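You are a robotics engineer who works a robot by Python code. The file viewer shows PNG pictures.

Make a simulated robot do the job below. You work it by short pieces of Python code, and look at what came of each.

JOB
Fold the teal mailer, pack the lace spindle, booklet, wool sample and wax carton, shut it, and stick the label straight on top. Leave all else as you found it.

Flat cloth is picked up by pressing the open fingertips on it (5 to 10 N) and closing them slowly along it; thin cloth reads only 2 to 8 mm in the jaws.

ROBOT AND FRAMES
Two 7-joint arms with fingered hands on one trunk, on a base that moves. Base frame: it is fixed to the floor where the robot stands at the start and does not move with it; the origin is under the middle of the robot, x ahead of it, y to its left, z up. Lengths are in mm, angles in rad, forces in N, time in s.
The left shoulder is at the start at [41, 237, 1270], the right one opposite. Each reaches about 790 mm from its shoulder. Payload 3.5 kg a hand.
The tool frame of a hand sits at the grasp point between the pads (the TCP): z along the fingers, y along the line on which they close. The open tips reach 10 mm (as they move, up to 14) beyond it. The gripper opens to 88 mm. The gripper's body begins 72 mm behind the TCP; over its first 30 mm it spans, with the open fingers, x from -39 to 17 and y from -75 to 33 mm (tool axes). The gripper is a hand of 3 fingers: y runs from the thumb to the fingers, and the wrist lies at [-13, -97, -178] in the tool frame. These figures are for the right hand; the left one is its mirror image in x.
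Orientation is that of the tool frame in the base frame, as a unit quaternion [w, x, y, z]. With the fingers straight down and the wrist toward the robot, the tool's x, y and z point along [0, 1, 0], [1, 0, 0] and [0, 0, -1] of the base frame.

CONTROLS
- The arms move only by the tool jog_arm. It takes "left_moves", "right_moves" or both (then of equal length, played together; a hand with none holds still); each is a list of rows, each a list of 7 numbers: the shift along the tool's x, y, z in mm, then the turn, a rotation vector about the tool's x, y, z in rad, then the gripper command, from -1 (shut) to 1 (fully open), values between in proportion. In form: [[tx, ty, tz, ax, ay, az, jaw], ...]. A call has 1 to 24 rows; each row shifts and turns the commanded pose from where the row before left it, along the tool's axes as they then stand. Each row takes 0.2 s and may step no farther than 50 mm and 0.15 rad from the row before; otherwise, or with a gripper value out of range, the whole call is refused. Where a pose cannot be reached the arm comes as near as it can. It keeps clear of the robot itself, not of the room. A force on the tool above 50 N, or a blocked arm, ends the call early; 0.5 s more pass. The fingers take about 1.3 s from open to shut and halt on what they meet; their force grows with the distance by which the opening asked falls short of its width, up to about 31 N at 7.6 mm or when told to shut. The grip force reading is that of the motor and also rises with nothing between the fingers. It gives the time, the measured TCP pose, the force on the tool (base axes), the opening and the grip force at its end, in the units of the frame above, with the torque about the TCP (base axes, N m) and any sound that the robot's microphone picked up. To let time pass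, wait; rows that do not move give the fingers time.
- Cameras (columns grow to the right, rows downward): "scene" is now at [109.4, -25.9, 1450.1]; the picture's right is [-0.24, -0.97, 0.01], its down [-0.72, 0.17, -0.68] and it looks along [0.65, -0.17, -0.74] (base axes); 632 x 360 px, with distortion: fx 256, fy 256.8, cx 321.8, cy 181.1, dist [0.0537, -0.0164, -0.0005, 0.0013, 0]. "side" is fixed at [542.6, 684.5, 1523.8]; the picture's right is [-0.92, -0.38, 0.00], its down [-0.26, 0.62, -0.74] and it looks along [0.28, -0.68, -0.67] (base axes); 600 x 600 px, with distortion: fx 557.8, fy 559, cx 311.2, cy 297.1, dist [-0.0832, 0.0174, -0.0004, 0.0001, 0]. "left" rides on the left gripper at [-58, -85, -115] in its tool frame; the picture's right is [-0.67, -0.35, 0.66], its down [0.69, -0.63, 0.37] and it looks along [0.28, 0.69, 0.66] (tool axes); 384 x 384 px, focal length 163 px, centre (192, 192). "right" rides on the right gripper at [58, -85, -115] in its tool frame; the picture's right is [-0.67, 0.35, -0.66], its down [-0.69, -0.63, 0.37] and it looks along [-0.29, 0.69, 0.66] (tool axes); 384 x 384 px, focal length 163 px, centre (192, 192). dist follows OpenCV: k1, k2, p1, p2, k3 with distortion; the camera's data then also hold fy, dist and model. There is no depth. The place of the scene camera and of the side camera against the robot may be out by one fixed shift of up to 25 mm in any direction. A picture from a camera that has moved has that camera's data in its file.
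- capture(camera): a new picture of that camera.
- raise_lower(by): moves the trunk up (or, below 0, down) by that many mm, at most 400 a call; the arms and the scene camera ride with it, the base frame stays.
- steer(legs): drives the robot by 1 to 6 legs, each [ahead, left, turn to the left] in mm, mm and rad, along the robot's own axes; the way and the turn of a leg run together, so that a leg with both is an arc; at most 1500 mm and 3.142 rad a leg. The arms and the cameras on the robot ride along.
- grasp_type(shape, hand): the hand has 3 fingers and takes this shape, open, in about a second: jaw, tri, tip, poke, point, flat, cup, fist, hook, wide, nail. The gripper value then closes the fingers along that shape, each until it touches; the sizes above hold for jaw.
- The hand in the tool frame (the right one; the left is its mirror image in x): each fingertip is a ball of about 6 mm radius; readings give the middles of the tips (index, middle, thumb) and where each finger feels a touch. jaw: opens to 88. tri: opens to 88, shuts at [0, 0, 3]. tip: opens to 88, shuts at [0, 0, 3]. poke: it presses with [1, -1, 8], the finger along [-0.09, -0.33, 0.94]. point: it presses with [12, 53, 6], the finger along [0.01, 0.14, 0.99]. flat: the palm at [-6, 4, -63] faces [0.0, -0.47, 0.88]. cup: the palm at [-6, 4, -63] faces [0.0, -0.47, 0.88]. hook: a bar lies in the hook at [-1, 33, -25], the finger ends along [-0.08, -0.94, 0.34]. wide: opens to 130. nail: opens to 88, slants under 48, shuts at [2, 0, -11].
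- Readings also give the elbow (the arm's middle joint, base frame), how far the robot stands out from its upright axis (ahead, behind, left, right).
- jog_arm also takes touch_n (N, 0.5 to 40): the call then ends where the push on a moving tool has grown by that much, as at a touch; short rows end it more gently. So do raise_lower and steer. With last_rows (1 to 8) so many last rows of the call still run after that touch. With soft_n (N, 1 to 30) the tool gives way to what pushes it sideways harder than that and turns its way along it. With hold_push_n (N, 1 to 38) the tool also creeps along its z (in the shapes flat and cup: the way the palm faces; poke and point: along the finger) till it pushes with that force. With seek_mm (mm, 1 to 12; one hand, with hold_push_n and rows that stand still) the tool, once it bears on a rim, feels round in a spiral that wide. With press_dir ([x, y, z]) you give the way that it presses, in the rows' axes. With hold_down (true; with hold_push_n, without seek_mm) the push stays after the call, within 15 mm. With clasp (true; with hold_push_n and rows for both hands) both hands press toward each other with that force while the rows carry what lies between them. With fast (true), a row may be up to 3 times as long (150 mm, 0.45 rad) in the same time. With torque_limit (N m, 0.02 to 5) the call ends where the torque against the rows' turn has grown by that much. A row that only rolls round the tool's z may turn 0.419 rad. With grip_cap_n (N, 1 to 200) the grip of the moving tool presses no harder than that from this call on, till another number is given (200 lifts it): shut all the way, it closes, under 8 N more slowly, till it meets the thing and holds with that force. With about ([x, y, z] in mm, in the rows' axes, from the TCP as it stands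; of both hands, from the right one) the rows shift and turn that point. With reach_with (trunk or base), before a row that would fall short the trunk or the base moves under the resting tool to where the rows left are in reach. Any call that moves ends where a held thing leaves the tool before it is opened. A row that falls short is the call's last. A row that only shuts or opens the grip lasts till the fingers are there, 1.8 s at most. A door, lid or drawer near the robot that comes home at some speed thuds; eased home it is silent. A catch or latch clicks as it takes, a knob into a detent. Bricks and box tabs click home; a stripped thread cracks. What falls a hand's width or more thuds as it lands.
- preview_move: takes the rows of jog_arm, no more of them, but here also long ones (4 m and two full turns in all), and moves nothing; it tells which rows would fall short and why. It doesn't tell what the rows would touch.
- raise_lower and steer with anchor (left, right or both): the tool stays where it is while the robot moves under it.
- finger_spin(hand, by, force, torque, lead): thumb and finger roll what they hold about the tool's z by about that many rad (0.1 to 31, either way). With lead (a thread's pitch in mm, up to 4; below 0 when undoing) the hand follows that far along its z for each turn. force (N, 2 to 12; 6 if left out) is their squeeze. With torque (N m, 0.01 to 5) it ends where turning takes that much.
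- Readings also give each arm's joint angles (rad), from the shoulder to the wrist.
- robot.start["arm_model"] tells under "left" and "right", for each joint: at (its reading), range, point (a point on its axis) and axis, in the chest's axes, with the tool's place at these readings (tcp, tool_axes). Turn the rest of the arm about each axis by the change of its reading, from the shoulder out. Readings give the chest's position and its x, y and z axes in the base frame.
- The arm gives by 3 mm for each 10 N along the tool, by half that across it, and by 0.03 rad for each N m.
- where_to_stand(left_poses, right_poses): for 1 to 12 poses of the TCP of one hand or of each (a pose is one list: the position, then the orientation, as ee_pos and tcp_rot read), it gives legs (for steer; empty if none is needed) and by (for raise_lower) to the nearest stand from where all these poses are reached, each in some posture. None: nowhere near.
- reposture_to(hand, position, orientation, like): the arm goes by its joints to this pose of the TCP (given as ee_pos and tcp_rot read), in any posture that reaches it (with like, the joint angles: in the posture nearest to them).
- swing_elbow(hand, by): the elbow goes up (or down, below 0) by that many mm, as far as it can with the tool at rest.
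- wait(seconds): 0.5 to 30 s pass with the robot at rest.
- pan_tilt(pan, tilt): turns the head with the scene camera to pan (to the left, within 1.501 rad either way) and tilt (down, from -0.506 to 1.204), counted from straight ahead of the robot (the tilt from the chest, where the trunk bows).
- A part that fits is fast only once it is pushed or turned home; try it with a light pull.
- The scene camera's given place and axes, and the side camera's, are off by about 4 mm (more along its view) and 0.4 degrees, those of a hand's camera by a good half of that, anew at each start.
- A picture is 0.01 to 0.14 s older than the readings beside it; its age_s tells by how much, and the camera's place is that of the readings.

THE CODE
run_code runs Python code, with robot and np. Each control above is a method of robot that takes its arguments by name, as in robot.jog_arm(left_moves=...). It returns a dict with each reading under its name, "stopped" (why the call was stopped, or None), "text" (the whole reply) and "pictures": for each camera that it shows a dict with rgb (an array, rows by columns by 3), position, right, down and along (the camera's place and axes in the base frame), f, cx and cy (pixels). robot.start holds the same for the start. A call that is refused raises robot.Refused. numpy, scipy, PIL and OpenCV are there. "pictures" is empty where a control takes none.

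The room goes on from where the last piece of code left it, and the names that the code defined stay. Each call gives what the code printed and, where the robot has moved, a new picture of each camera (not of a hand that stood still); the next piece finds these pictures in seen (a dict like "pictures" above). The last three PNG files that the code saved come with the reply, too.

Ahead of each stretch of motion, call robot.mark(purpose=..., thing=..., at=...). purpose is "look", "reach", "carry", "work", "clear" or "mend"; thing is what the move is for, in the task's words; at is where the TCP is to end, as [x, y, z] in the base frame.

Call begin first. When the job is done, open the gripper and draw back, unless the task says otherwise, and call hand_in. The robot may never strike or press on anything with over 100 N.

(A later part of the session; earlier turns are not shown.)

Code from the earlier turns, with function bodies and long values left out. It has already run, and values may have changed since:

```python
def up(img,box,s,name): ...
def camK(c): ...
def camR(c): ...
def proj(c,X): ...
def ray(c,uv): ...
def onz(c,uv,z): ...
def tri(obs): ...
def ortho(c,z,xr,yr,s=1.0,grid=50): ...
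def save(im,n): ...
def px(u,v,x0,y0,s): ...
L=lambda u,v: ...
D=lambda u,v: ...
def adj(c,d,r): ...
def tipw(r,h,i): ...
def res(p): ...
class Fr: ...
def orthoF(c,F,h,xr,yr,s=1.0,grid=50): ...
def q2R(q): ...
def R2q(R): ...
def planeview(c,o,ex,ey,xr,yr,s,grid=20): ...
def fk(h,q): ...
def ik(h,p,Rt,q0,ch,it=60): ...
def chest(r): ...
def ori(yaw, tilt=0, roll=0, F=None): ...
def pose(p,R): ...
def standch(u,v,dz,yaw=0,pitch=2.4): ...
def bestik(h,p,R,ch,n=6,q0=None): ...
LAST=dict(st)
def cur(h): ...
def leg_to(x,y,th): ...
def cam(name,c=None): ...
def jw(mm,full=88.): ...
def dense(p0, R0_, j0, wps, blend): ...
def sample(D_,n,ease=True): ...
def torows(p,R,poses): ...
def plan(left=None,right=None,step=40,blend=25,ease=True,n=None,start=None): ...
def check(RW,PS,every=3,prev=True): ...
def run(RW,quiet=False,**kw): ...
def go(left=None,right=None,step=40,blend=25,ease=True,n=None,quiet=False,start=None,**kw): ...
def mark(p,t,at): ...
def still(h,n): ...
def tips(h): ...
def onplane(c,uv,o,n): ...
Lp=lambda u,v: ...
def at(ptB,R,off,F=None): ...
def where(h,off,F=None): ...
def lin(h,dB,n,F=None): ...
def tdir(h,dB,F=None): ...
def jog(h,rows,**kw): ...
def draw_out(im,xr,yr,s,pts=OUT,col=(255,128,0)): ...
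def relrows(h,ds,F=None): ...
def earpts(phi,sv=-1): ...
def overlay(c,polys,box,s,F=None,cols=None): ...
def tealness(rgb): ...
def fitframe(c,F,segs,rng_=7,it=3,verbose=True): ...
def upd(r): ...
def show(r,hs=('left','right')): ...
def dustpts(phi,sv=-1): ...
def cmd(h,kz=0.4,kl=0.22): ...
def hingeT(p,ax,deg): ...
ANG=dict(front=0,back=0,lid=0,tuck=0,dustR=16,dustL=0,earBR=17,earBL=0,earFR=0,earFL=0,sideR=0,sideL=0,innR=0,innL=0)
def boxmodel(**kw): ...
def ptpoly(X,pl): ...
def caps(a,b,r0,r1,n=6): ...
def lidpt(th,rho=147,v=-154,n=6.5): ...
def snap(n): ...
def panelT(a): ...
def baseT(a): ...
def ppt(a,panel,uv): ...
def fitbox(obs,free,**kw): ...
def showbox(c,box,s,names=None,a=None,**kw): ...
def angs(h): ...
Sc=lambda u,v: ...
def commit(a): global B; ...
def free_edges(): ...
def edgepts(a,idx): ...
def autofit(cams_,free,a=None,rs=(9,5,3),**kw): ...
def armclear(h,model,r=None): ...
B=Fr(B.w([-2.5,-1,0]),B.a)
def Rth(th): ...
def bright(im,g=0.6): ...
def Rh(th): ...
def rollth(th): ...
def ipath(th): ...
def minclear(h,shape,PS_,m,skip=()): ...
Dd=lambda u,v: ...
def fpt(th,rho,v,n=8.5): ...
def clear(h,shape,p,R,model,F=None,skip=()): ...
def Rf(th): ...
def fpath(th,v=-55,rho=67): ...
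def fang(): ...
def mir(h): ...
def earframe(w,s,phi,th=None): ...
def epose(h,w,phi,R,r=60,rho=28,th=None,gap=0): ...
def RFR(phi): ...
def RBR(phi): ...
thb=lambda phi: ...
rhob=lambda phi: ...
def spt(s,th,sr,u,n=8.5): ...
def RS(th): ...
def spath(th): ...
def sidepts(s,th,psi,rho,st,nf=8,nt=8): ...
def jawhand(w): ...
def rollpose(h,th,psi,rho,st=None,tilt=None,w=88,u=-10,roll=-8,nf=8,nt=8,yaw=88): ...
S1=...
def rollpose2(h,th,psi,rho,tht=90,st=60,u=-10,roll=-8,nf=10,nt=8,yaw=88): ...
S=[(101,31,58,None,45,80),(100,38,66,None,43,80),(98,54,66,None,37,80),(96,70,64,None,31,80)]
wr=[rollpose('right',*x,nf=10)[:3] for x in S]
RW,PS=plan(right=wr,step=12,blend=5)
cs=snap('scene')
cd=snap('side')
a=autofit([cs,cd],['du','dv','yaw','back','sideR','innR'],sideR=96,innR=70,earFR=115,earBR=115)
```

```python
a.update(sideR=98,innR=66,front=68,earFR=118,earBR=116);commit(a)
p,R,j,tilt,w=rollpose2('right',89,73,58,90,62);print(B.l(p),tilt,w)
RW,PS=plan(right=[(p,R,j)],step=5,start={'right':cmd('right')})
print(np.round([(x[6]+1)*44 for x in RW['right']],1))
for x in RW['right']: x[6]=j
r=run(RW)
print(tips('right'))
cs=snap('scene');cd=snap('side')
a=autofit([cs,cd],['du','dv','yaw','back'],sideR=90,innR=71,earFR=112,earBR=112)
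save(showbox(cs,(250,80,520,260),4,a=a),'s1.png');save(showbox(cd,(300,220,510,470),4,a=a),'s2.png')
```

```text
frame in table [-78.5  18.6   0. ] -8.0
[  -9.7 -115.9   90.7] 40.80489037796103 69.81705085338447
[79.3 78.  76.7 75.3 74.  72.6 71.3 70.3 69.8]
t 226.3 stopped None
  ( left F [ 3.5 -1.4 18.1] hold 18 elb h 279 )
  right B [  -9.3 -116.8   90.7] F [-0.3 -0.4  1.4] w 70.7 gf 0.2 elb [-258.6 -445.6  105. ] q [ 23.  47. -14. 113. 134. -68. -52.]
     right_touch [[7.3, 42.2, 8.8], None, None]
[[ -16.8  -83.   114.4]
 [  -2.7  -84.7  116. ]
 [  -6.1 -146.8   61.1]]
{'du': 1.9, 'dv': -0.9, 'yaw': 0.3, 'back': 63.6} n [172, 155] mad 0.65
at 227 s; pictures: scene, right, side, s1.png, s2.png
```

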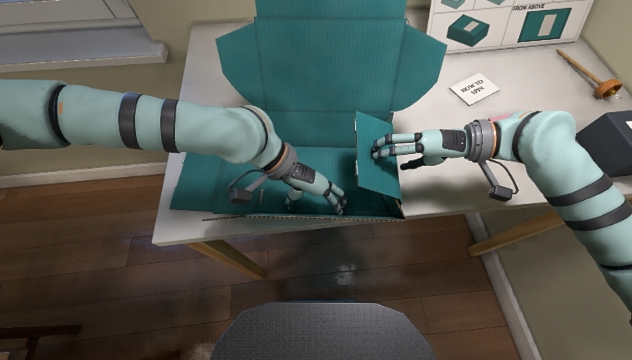

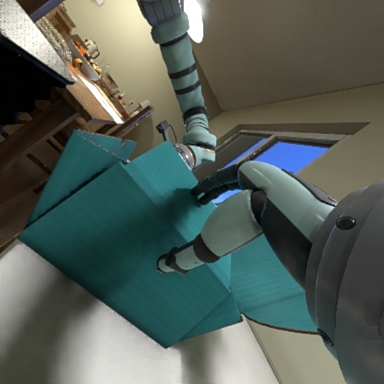

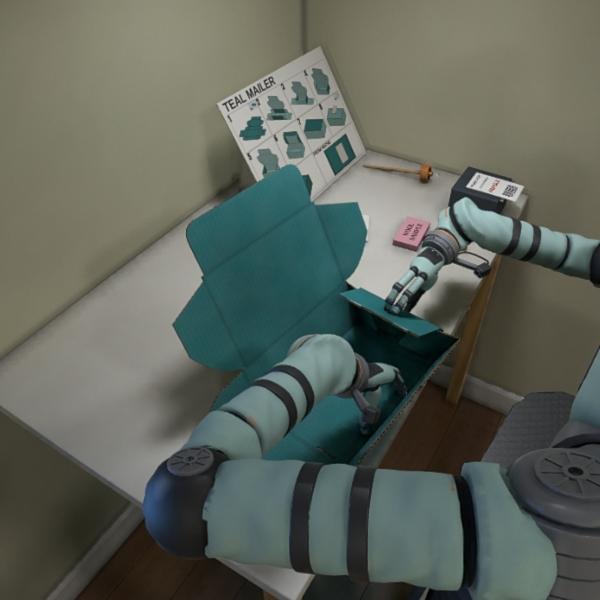

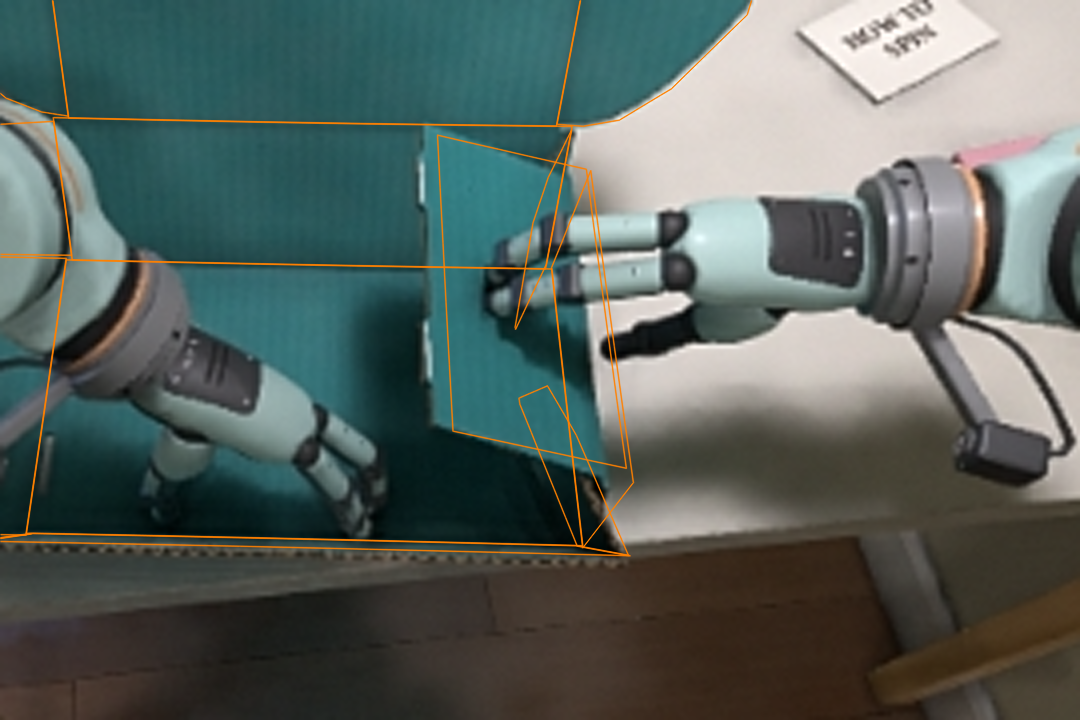

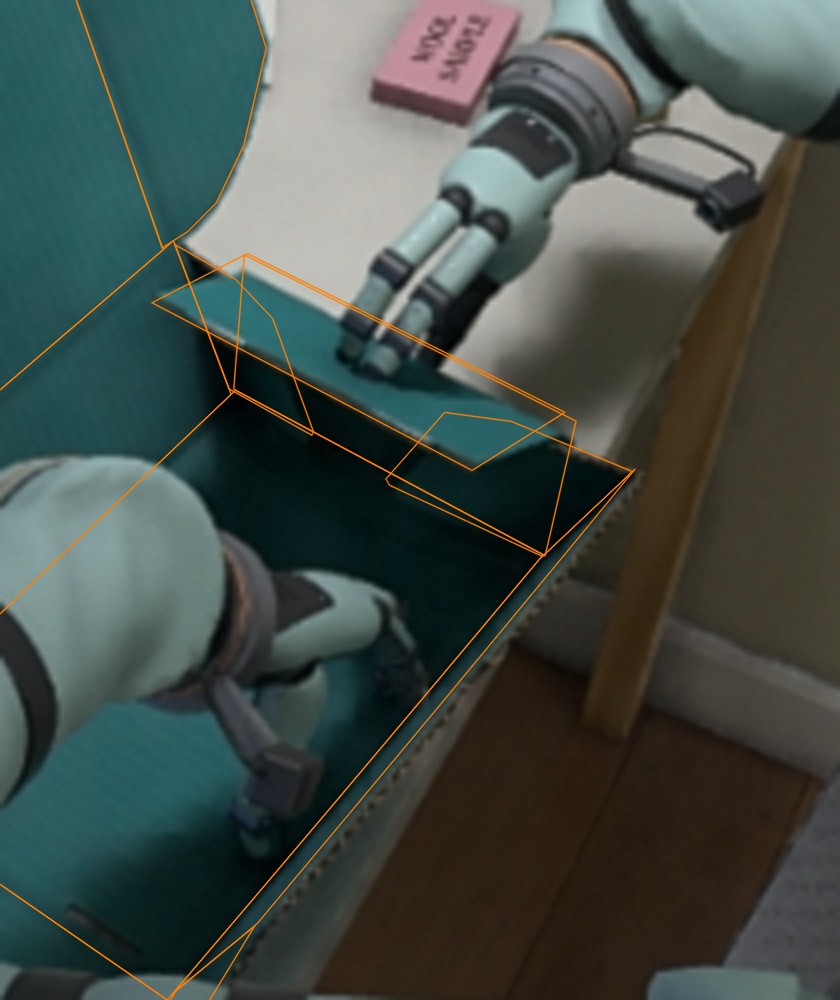

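```python
a=dict(ANG);a.update(du=0,dv=0,yaw=0,back=63.6)
obs=[(cs,'innR',(76,-308),(356.6,110.6)),(cs,'innR',(-76,-308),(358.1,185.6)),(cs,'sideR',(-83,-221),(402.5,198.5)),(cd,'innR',(76,-308),(339.8,293)),(cd,'innR',(-76,-308),(419,335.3)),(cd,'sideR',(-83,-221),(442.5,328.5))]
a=fitbox(obs,['sideR','innR'],sideR=95,innR=60);a['back']=63.6
ANG.update(sideR=a['sideR'],innR=a['innR'],back=63.6,front=67)
x,Rx,pts,axs=fk('left',LAST['left_joint angles']);cp,cR=chest(LAST);print('shoulder',B.l(cp+cR@pts[1]))
Rk=ori(-90,8,-22);Rl=cur('left')[1]
def Efront(th): return np.array([-84.5-83*np.cos(np.radians(th)),22,83*np.sin(np.radians(th))])
kp=lambda th,g=0: B.w(Efront(th)+[-26-g,0,-11])
wl=[(B.w([-66,32,30]),Rl,0.9),(B.w([-66,40,85]),ori(-90,4,-14),0.0),(B.w([-100,34,112]),Rk,-0.6),(B.w([-146,24,100]),Rk,-0.95),(kp(67,8),Rk,-0.95),(kp(75),Rk,-0.95),(kp(83),Rk,-0.95),(kp(89),Rk,-0.95)]
RW,PS=plan(left=wl,step=24,blend=8,start={'left':cmd('left')})
print(len(RW['left']));check(RW,PS,2)
for p,R,j in PS['left']: print(B.l(p),'w %.0f'%((j+1)*44),clear('left',jawhand((j+1)*44),p,R,boxmodel()))
```

```text
{'sideR': 95.4, 'innR': 58.0} res [0.8 2.5 3.1 2.5 1.1 0.5]
shoulder [-354.2  231.9  320. ]
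13
left 1 tcp [-66.2  32.3  33.2] err 0 q [ 84.  53. -87. 114. 118. -45. -16.] elb [-100.4  394.5  293.3] wr [-18.  134.9 201.6]
left 3 tcp [-66.   38.9  77.6] err 0 q [ 87.  58. -84. 116. 126. -48. -14.] elb [-107.8  407.7  316.4] wr [-13.  147.1 241. ]
left 5 tcp [-90.8  35.6 104.7] err 0 q [ 86.  60. -82. 119. 134. -48. -13.] elb [-115.1  417.5  320.9] wr [-22.9 153.3 255.5]
left 7 tcp [-129.3   27.6  104.3] err 0 q [ 86.  61. -84. 126. 128. -42.  -8.] elb [-117.1  420.   321.8] wr [-56.5 148.4 250.4]
left 9 tcp [-149.8   22.4   73. ] err 0 q [ 84.  59. -88. 128. 118. -36.  -6.] elb [-113.3  414.5  306.4] wr [-77.  143.2 219. ]
left 11 tcp [-119.8   22.    71.2] err 0 q [ 83.  57. -85. 122. 126. -41. -12.] elb [-110.9  410.6  299.4] wr [-47.  142.7 217.3]
left 12 tcp [-111.9   22.    72. ] err 0 q [ 83.  57. -85. 120. 128. -42. -13.] elb [-110.1  409.5  298.3] wr [-39.2 142.8 218.1]
every row is in reach
left fingertips at the last pose, as now bent (base frame): [[593.0, 117.0, 880.0], [604.0, 112.0, 873.0], [619.0, 208.0, 869.0]]
[-71.3  24.6  12.9] w 86 {'palm': '39 front', 'wrist': '51 front', 'cam': '39 front', 'index': '1 front', 'middle': '3 base', 'thumb': '2 base'}
[-66.2  32.3  33.2] w 81 {'palm': '52 front', 'wrist': '66 front', 'cam': '60 front', 'index': '14 front', 'middle': '23 base', 'thumb': '20 front'}
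[-66.   35.7  55.4] w 65 {'palm': '58 innR', 'wrist': '82 front', 'cam': '82 front', 'index': '24 front', 'middle': '35 front', 'thumb': '27 front'}
[-66.   38.9  77.6] w 49 {'palm': '66 innR', 'wrist': '98 front', 'cam': '104 front', 'index': '33 front', 'middle': '44 front', 'thumb': '35 front'}
[-75.9  38.2  92.9] w 36 {'palm': '72 innR', 'wrist': '104 front', 'cam': '118 front', 'index': '31 front', 'middle': '41 front', 'thumb': '32 front'}
[-90.8  35.6 104.7] w 25 {'palm': '76 innR', 'wrist': '105 front', 'cam': '128 front', 'index': '28 front', 'middle': '33 front', 'thumb': '25 front'}
[-108.1   32.2  109.9] w 15 {'palm': '77 innR', 'wrist': '101 front', 'cam': '133 front', 'index': '28 front', 'middle': '25 front', 'thumb': '23 front'}
[-129.3   27.6  104.3] w 8 {'palm': '73 innR', 'wrist': '88 front', 'cam': '130 front', 'index': '28 front', 'middle': '17 front', 'thumb': '22 front'}
[-146.4   23.8   94.9] w 2 {'palm': '67 front', 'wrist': '75 front', 'cam': '123 front', 'index': '34 front', 'middle': '20 front', 'thumb': '29 front'}
[-149.8   22.4   73. ] w 2 {'palm': '45 front', 'wrist': '53 front', 'cam': '102 front', 'index': '29 front', 'middle': '12 front', 'thumb': '21 front'}
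[-136.4   22.    68.3] w 2 {'palm': '41 front', 'wrist': '52 front', 'cam': '95 front', 'index': '15 front', 'middle': '-2 front', 'thumb': '7 front'}
[-119.8   22.    71.2] w 2 {'palm': '48 front', 'wrist': '61 front', 'cam': '96 front', 'index': '3 front', 'middle': '-6 front', 'thumb': '-6 front'}
[-111.9   22.    72. ] w 2 {'palm': '52 front', 'wrist': '65 front', 'cam': '95 front', 'index': '-4 front', 'middle': '-2 front', 'thumb': '-6 front'}
at 229 s; pictures: scene, side
```

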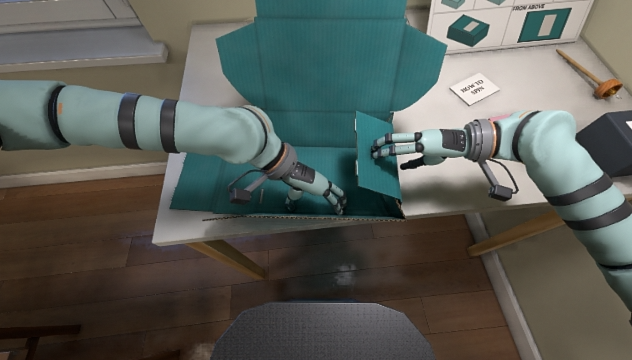

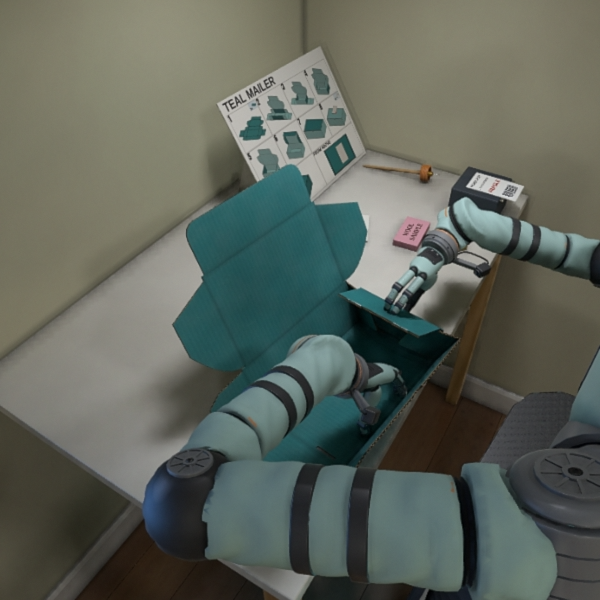

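```python
def Efront(th): return np.array([-84.5-83*np.cos(np.radians(th)),40,83*np.sin(np.radians(th))])
wl=[(B.w([-66,32,30]),Rl,0.9),(B.w([-66,42,85]),ori(-90,4,-14),0.0),(B.w([-100,42,112]),Rk,-0.6),(B.w([-146,40,100]),Rk,-0.95),(kp(67,6),Rk,-0.95)]
RW,PS=plan(left=wl,step=28,blend=8,start={'left':cmd('left')})
RW2,PS2=plan(left=[(kp(75),Rk,None),(kp(83),Rk,None),(kp(88),Rk,None)],step=8,blend=4,start={'left':(kp(67,6),Rk)})
for x in RW2['left']: x[6]=-0.95
mark('work','teal mailer front wall',kp(88))
r=run({'left':RW['left']+RW2['left']})
print(LAST['right_contact_force'],LAST.get('right_touch'),tips('left'))
cs=snap('scene');cd=snap('side')
a=autofit([cs,cd],['du','dv','yaw','back'],front=86)
save(showbox(cs,(150,80,520,260),3,a=a),'s1.png');save(showbox(cd,(300,220,510,470),4,a=a),'s2.png')
```

```text
t 232.5 stopped None
  left B [-113.4   39.3   73.6] F [-3.2  1.3  1.9] w 3.7 gf 0.1 elb [-121.   423.3  299.3] q [ 82.  60. -83. 122. 129. -45. -13.]
     left_touch [None, [15.2, 21.4, -8.7], None]
  ( right F [ 0.4 -2.   2.1] hold None elb h 105 )
[-0.2, -2.0, 2.1] [[7.3, 41.3, 9.1], None, None] [[-118.9   31.6   73.8]
 [-106.7   32.7   67.8]
 [-114.3   45.6   70.8]]
{'du': 14.4, 'dv': 4.5, 'yaw': -2.4, 'back': 62.6} n [115, 140] mad 0.58
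at 233 s; pictures: scene, left, side, s1.png, s2.png
```

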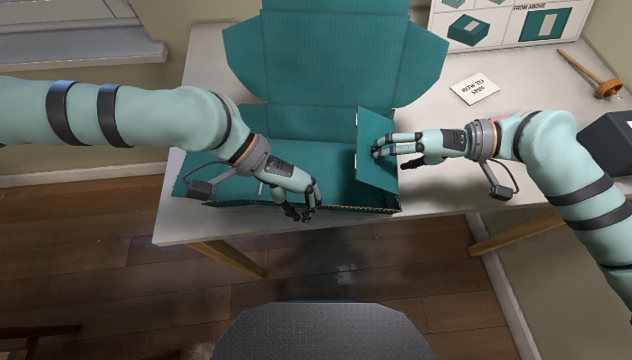

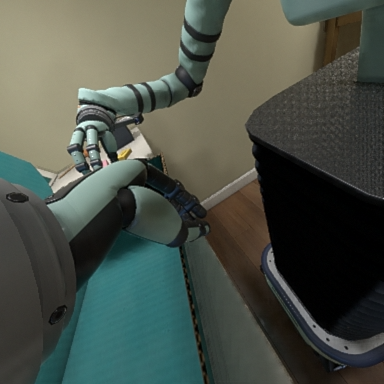

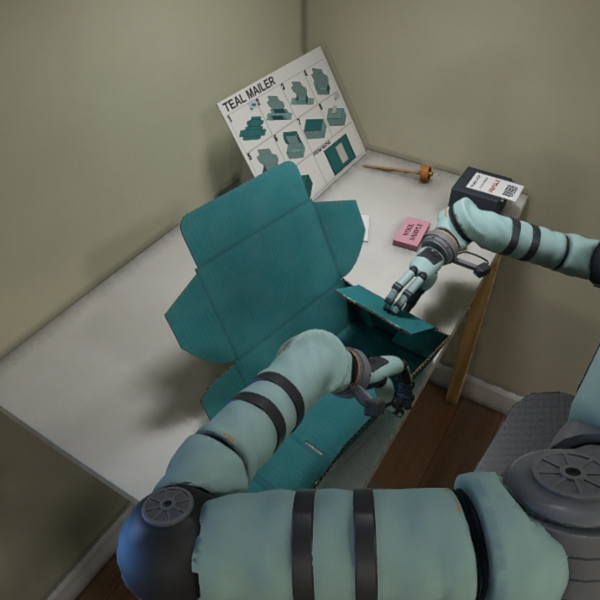

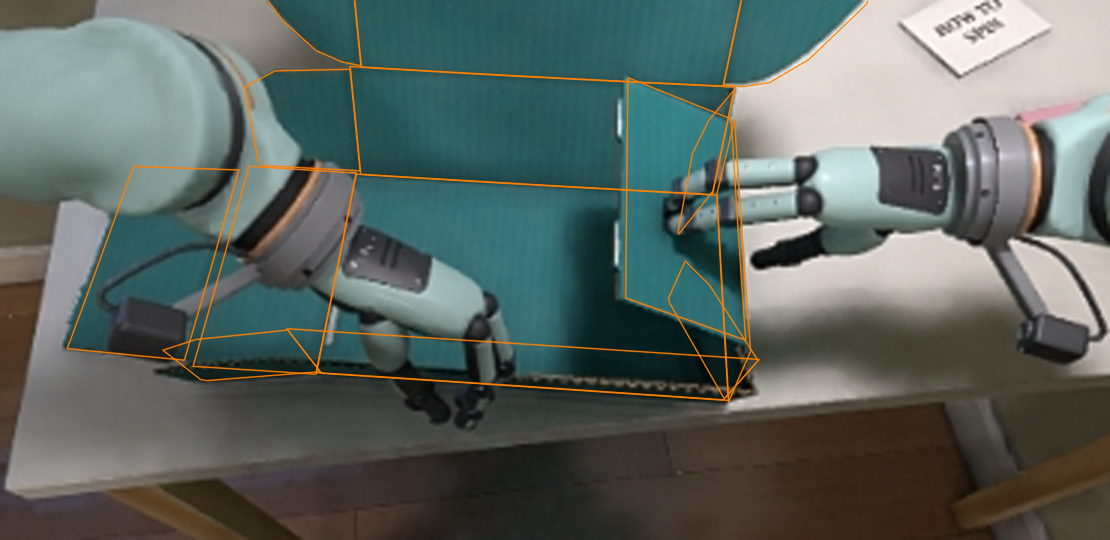

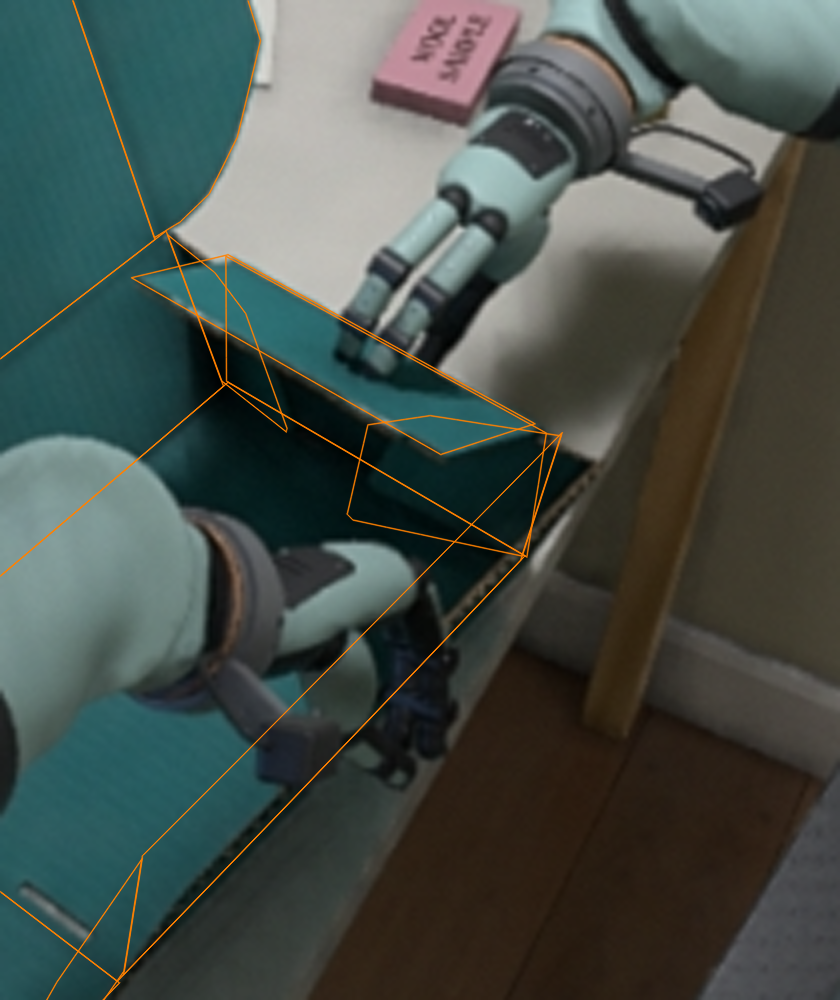

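```python
a=autofit([cs,cd],['du','dv','yaw','back'],a=a,front=74);commit(a)
print(tips('right'),tips('left'))
p,R=cur('left');print('left contact',B.l(p+R@np.array(LAST['left_touch'][1])))
pr,Rr,j,_,_=rollpose('right',86,50,64,None,43,80,u=-14,nf=10)
p1,R1,_,_,_=rollpose('right',92,52,54,None,42,80,u=-18,nf=10)
RW,PS=plan(right=[(p1,R1,j),(pr,Rr,j)],step=9,blend=5)
for x in RW['right']: x[6]=j
print(len(RW['right']),B.l(cur('right')[0]),B.l(p1),B.l(pr));check(RW,PS,3,prev=False)
mark('mend','teal mailer right side wall',pr)
r=run(RW)
cs=snap('scene');cd=snap('side')
a=autofit([cs,cd],['du','dv','yaw','back'],sideR=87,innR=50,earFR=98,earBR=98)
save(showbox(cs,(250,80,520,260),4,a=a),'s1.png');save(showbox(cd,(300,220,510,470),4,a=a),'s2.png')
```

```text
{'du': 14.4, 'dv': 4.6, 'yaw': -2.4, 'back': 62.7} n [115, 150] mad 0.51
frame in table [-64.2  17.7   0. ] -10.4
[[ -26.6  -85.6  112.9]
 [ -13.2  -85.9  116.7]
 [ -13.8 -148.2   61.8]] [[-134.4   24.8   73.8]
 [-122.2   26.4   67.8]
 [-130.4   38.9   70.8]]
left contact [-110.    13.3   78.2]
4 [ -18.4 -118.3   91.4] [ -17.2 -129.9   99.5] [ -13.1 -137.6  111. ]
right 2 tcp [ -14.5 -134.9  107. ] err 0 q [ 21.  48. -10. 113. 137. -68. -53.] elb [-260.  -467.6  109.9] wr [ -17.7 -326.7  173.3]
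right 3 tcp [ -13.1 -137.6  111. ] err 0 q [ 21.  49. -10. 113. 138. -68. -53.] elb [-259.2 -468.7  111.4] wr [ -16.1 -329.8  176.1]
t 234.3 stopped None
  ( left F [-0.4  0.3 -0.4] hold None elb h 299 )
  right B [ -14.7 -138.2  110.4] F [ 0.9 -0.2  0.4] w 80.2 gf 0.1 elb [-260.8 -468.5  112.4] q [ 21.  49. -10. 114. 137. -67. -52.]
     right_touch [None, [-5.9, 48.4, 10.1], None]
{'du': 6.3, 'dv': 18.2, 'yaw': -1.0, 'back': 62.7} n [134, 144] mad 0.54
at 234 s; pictures: scene, right, side, s1.png, s2.png
```

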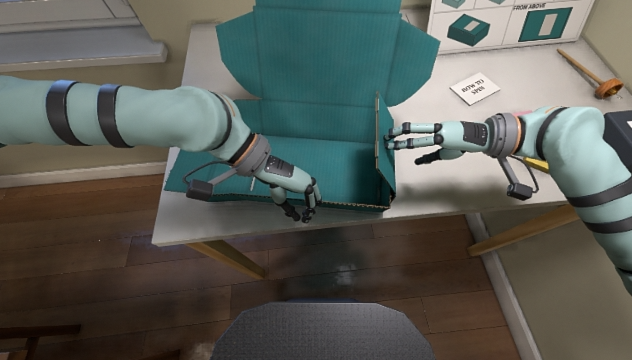

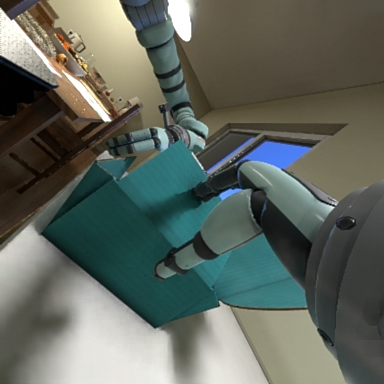

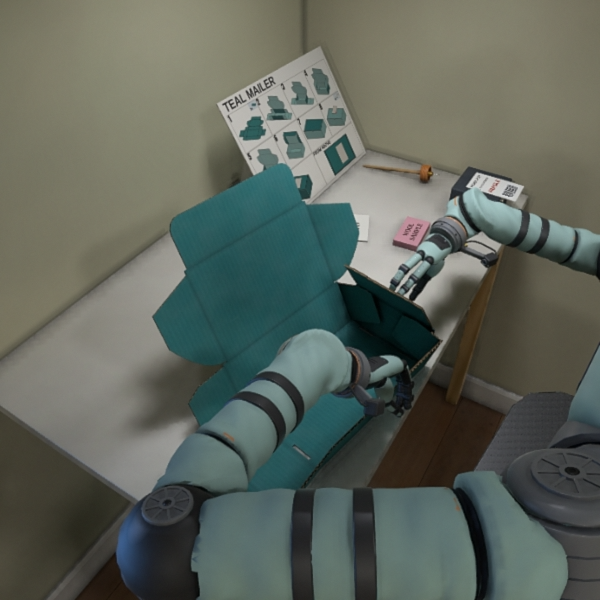

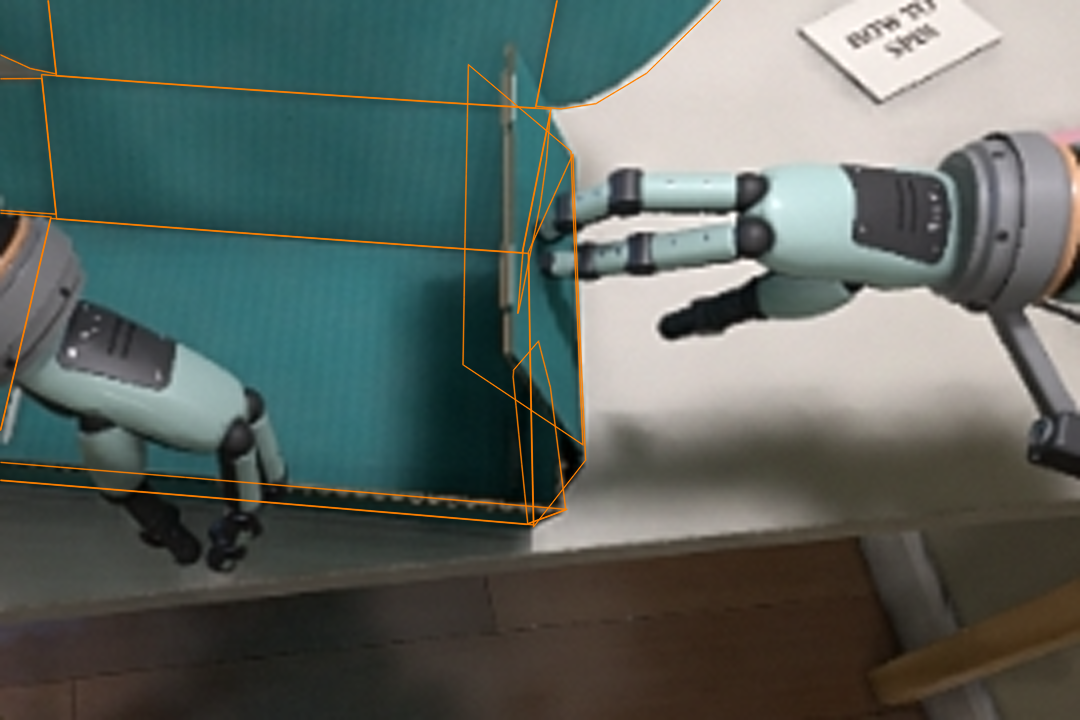

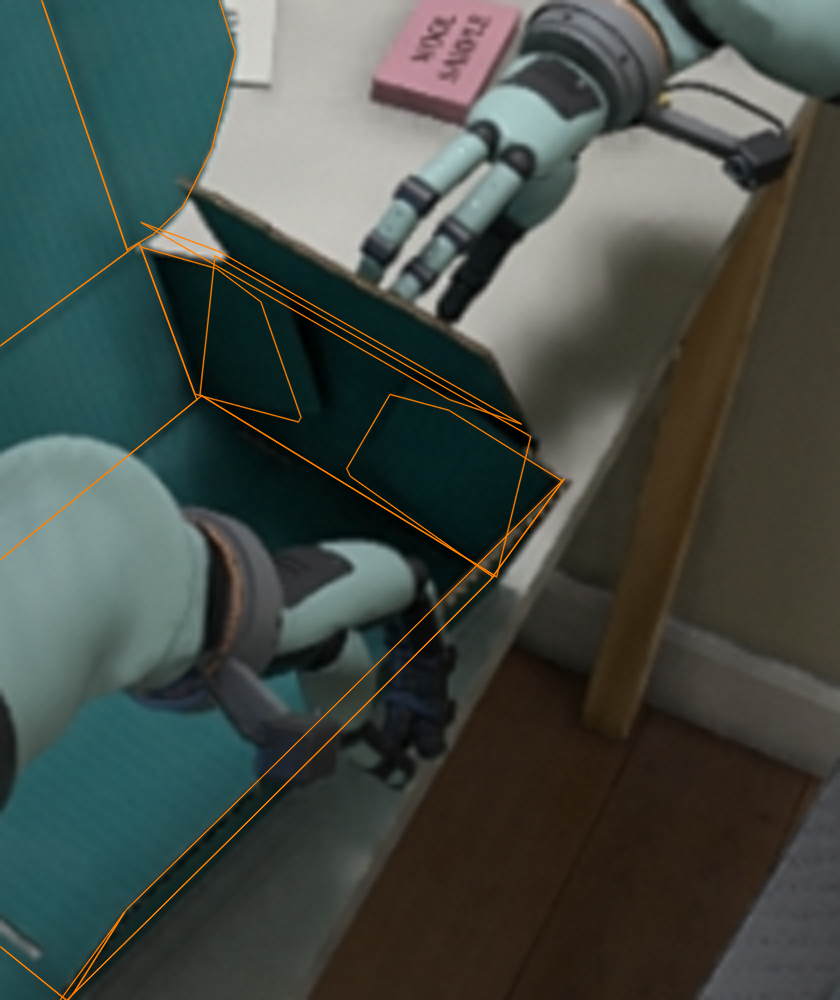

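```python
a=autofit([cs,cd],['du','dv','yaw','back','sideR','innR'],a=a,sideR=86,innR=38,earFR=90,earBR=88,front=75.5);commit(a)
Rk=ori(-90,8,-32)
def kp(th,s,g=0,v=54):
    E=np.array([-85.5-83*np.cos(np.radians(th)),v,83*np.sin(np.radians(th))]);c_,s_=np.cos(np.radians(32)),np.sin(np.radians(32))
    return B.w(E-s*np.array([s_,0,c_])-(14+s*0.16+g)*np.array([c_,0,-s_]))
print(B.l(cur('left')[0]),[B.l(kp(*x)) for x in [(75,11,4),(80,17),(86,22),(90,24)]])
wl=[(B.w(B.l(cur('left')[0])+[-4,22,1]),ori(-90,8,-26),None),(kp(75,11,4),Rk,None),(kp(80,17),Rk,None),(kp(86,22),Rk,None),(kp(90,24),Rk,None)]
RW,PS=plan(left=wl,step=10,blend=3)
print(len(RW['left']));check(RW,PS,4,prev=False)
mark('work','teal mailer front wall',wl[-1][0])
r=run(RW)
cs=snap('scene');cd=snap('side')
a=autofit([cs,cd],['du','dv','yaw','back','sideR','innR'],front=87)
save(showbox(cs,(150,80,520,260),3,a=a),'s1.png');save(showbox(cd,(300,220,510,470),4,a=a),'s2.png')
```

```text
{'du': 5.2, 'dv': 18.7, 'yaw': -1.2, 'back': 62.3, 'sideR': 86.0, 'innR': 36.6} n [141, 165] mad 0.43
frame in table [-56.1  33.5   0. ] -11.6
[-134.    12.7   73.1] [array([-129.6,   54. ,   81.3]), array([-123.1,   54. ,   76.2]), array([-117.8,   54. ,   73.4]), array([-113.3,   54. ,   72.1])]
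8
left 3 tcp [-134.4   43.    77.2] err 0 q [ 78.  62. -80. 117. 145. -57. -21.] elb [-176.4  407.7  290.8] wr [-45.3 163.7 213.9]
left 7 tcp [-113.3   54.    72.1] err 0 q [ 77.  61. -80. 109. 152. -63. -24.] elb [-172.   402.4  283.8] wr [-16.3 174.7 203.3]
t 236.3 stopped None
  left B [-114.8   54.3   71.2] F [-1.6 -0.   0.9] w 3.4 gf 0.0 elb [-172.5  403.1  289.8] q [ 78.  61. -80. 110. 152. -63. -24.]
     left_touch [None, [14.3, 26.4, -16.7], None]
  ( right F [ 1.  -0.9  0.9] hold None elb h 115 )
{'du': -0.6, 'dv': 0.8, 'yaw': -0.2, 'back': 62.0, 'sideR': 87.0, 'innR': 35.5} n [162, 175] mad 0.49
at 236 s; pictures: scene, left, side, s1.png, s2.png
```

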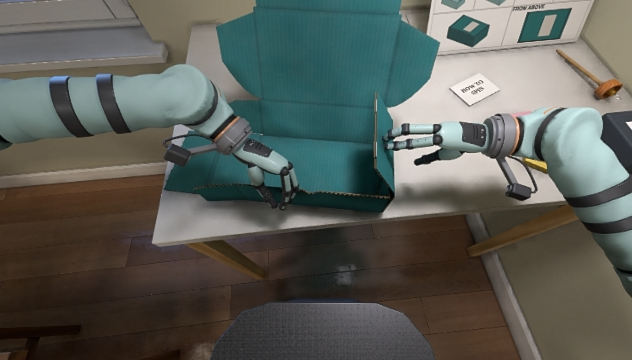

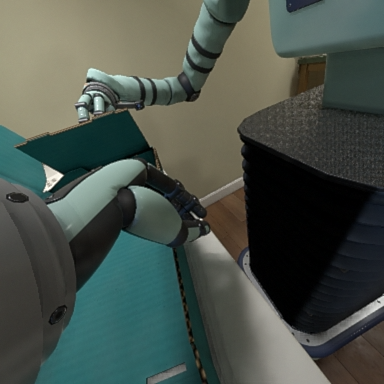

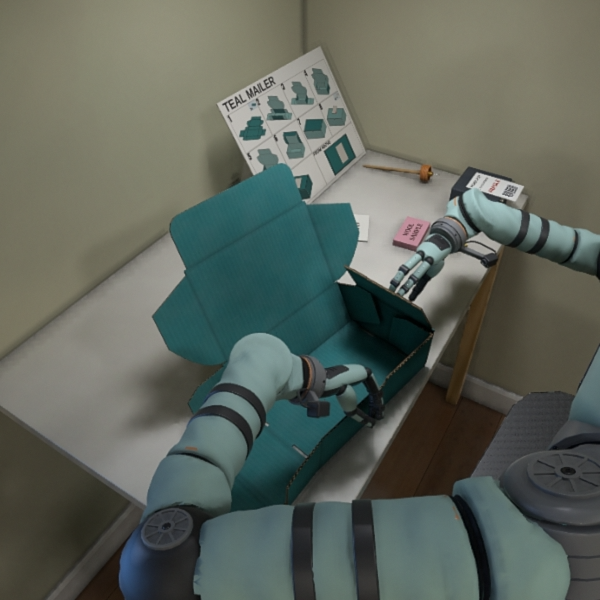

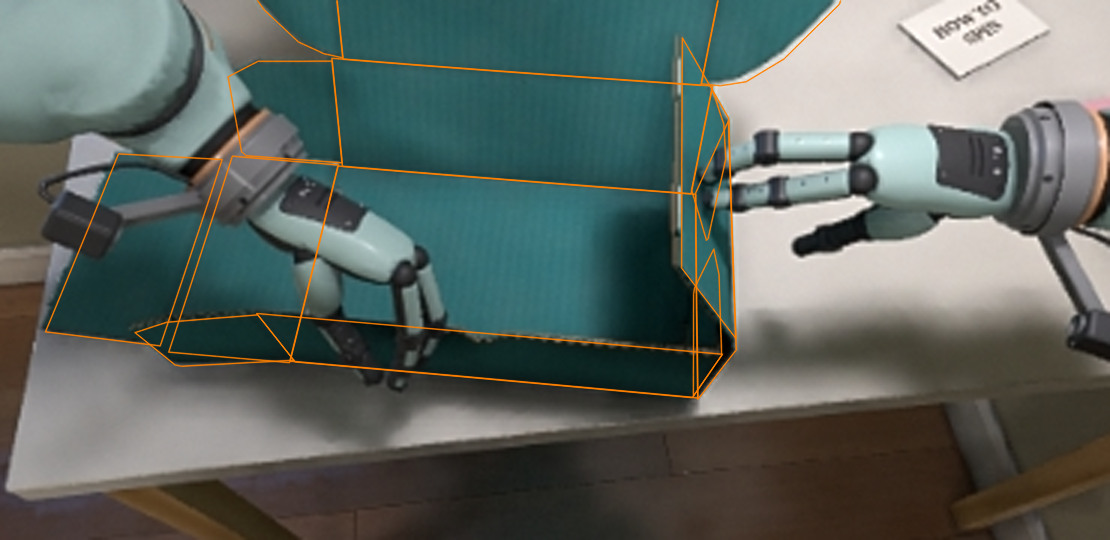

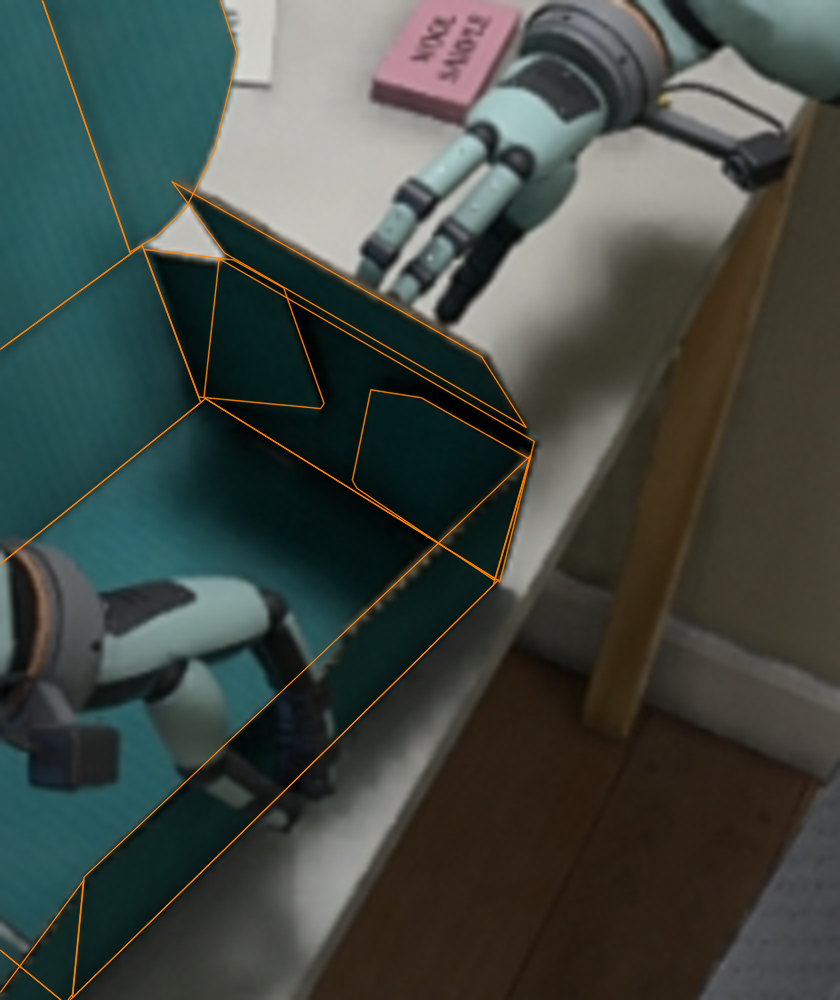

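```python
commit(a)
print(tips('right'))
S=[(87,38,64,None,44,80),(89,46,67,None,41,80),(90.5,57,67,None,36,80),(91,70,66,None,30,80)]
wr=[rollpose('right',*x,u=-14,nf=10)[:3] for x in S]
for p,R,j in wr: print(B.l(p),B.l(p+R@[0,-46.5,1.5]))
RW,PS=plan(right=wr,step=11,blend=5)
for x in RW['right']: x[6]=jw(80)
check(RW,PS,3,prev=False)
mark('work','teal mailer right inner wall',wr[-1][0])
r=run(RW)
print(tips('right'))
cs=snap('scene');cd=snap('side')
a=autofit([cs,cd],['du','dv','yaw','back'],sideR=91,innR=69,earFR=95,earBR=105)
save(showbox(cs,(250,80,520,260),4,a=a),'s1.png');save(showbox(cd,(300,220,510,470),4,a=a),'s2.png')
```

```text
frame in table [-56.6  34.1   0. ] -11.8
[[ -23.7 -121.9  134.7]
 [ -10.2 -118.9  139.6]
 [ -11.5 -188.7   76.5]]
[ -13.  -146.8  117.1] [  -9.5 -179.3   84.1]
[ -13.3 -132.9  115.1] [ -10.1 -167.2   83.8]
[ -13.9 -121.5  108. ] [ -11.2 -158.3   79.7]
[ -14.5 -114.4   98.2] [ -12.5 -154.    73.9]
right 2 tcp [ -13.3 -132.5  114.7] err 0 q [ 24.  49. -13. 116. 129. -63. -48.] elb [-240.1 -488.3  114.9] wr [ -17.3 -322.   187.3]
right 5 tcp [ -14.  -119.6  105.4] err 0 q [ 27.  51. -19. 118. 120. -60. -40.] elb [-224.  -490.   127.2] wr [ -20.5 -300.   198.2]
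right 8 tcp [ -14.5 -114.4   98.2] err 0 q [ 30.  52. -22. 119. 115. -60. -34.] elb [-213.5 -490.6  135.8] wr [ -22.6 -287.1  204.5]
t 238.6 stopped None
  ( left F [1.2 0.9 0.5] hold None elb h 290 )
  right B [ -14.6 -114.1  100.2] F [ 0.6 -1.3  2.3] w 78.2 gf 0.1 elb [-211.5 -490.2  132.1] q [ 30.  52. -21. 120. 115. -60. -34.]
     right_touch [None, [-5.2, 47.9, 8.4], None]
[[ -21.7  -71.   122. ]
 [  -7.4  -72.8  121.4]
 [ -12.6 -154.    74.6]]
{'du': 2.5, 'dv': 9.3, 'yaw': -0.6, 'back': 62.8} n [153, 170] mad 0.55
at 239 s; pictures: scene, right, side, s1.png, s2.png
```

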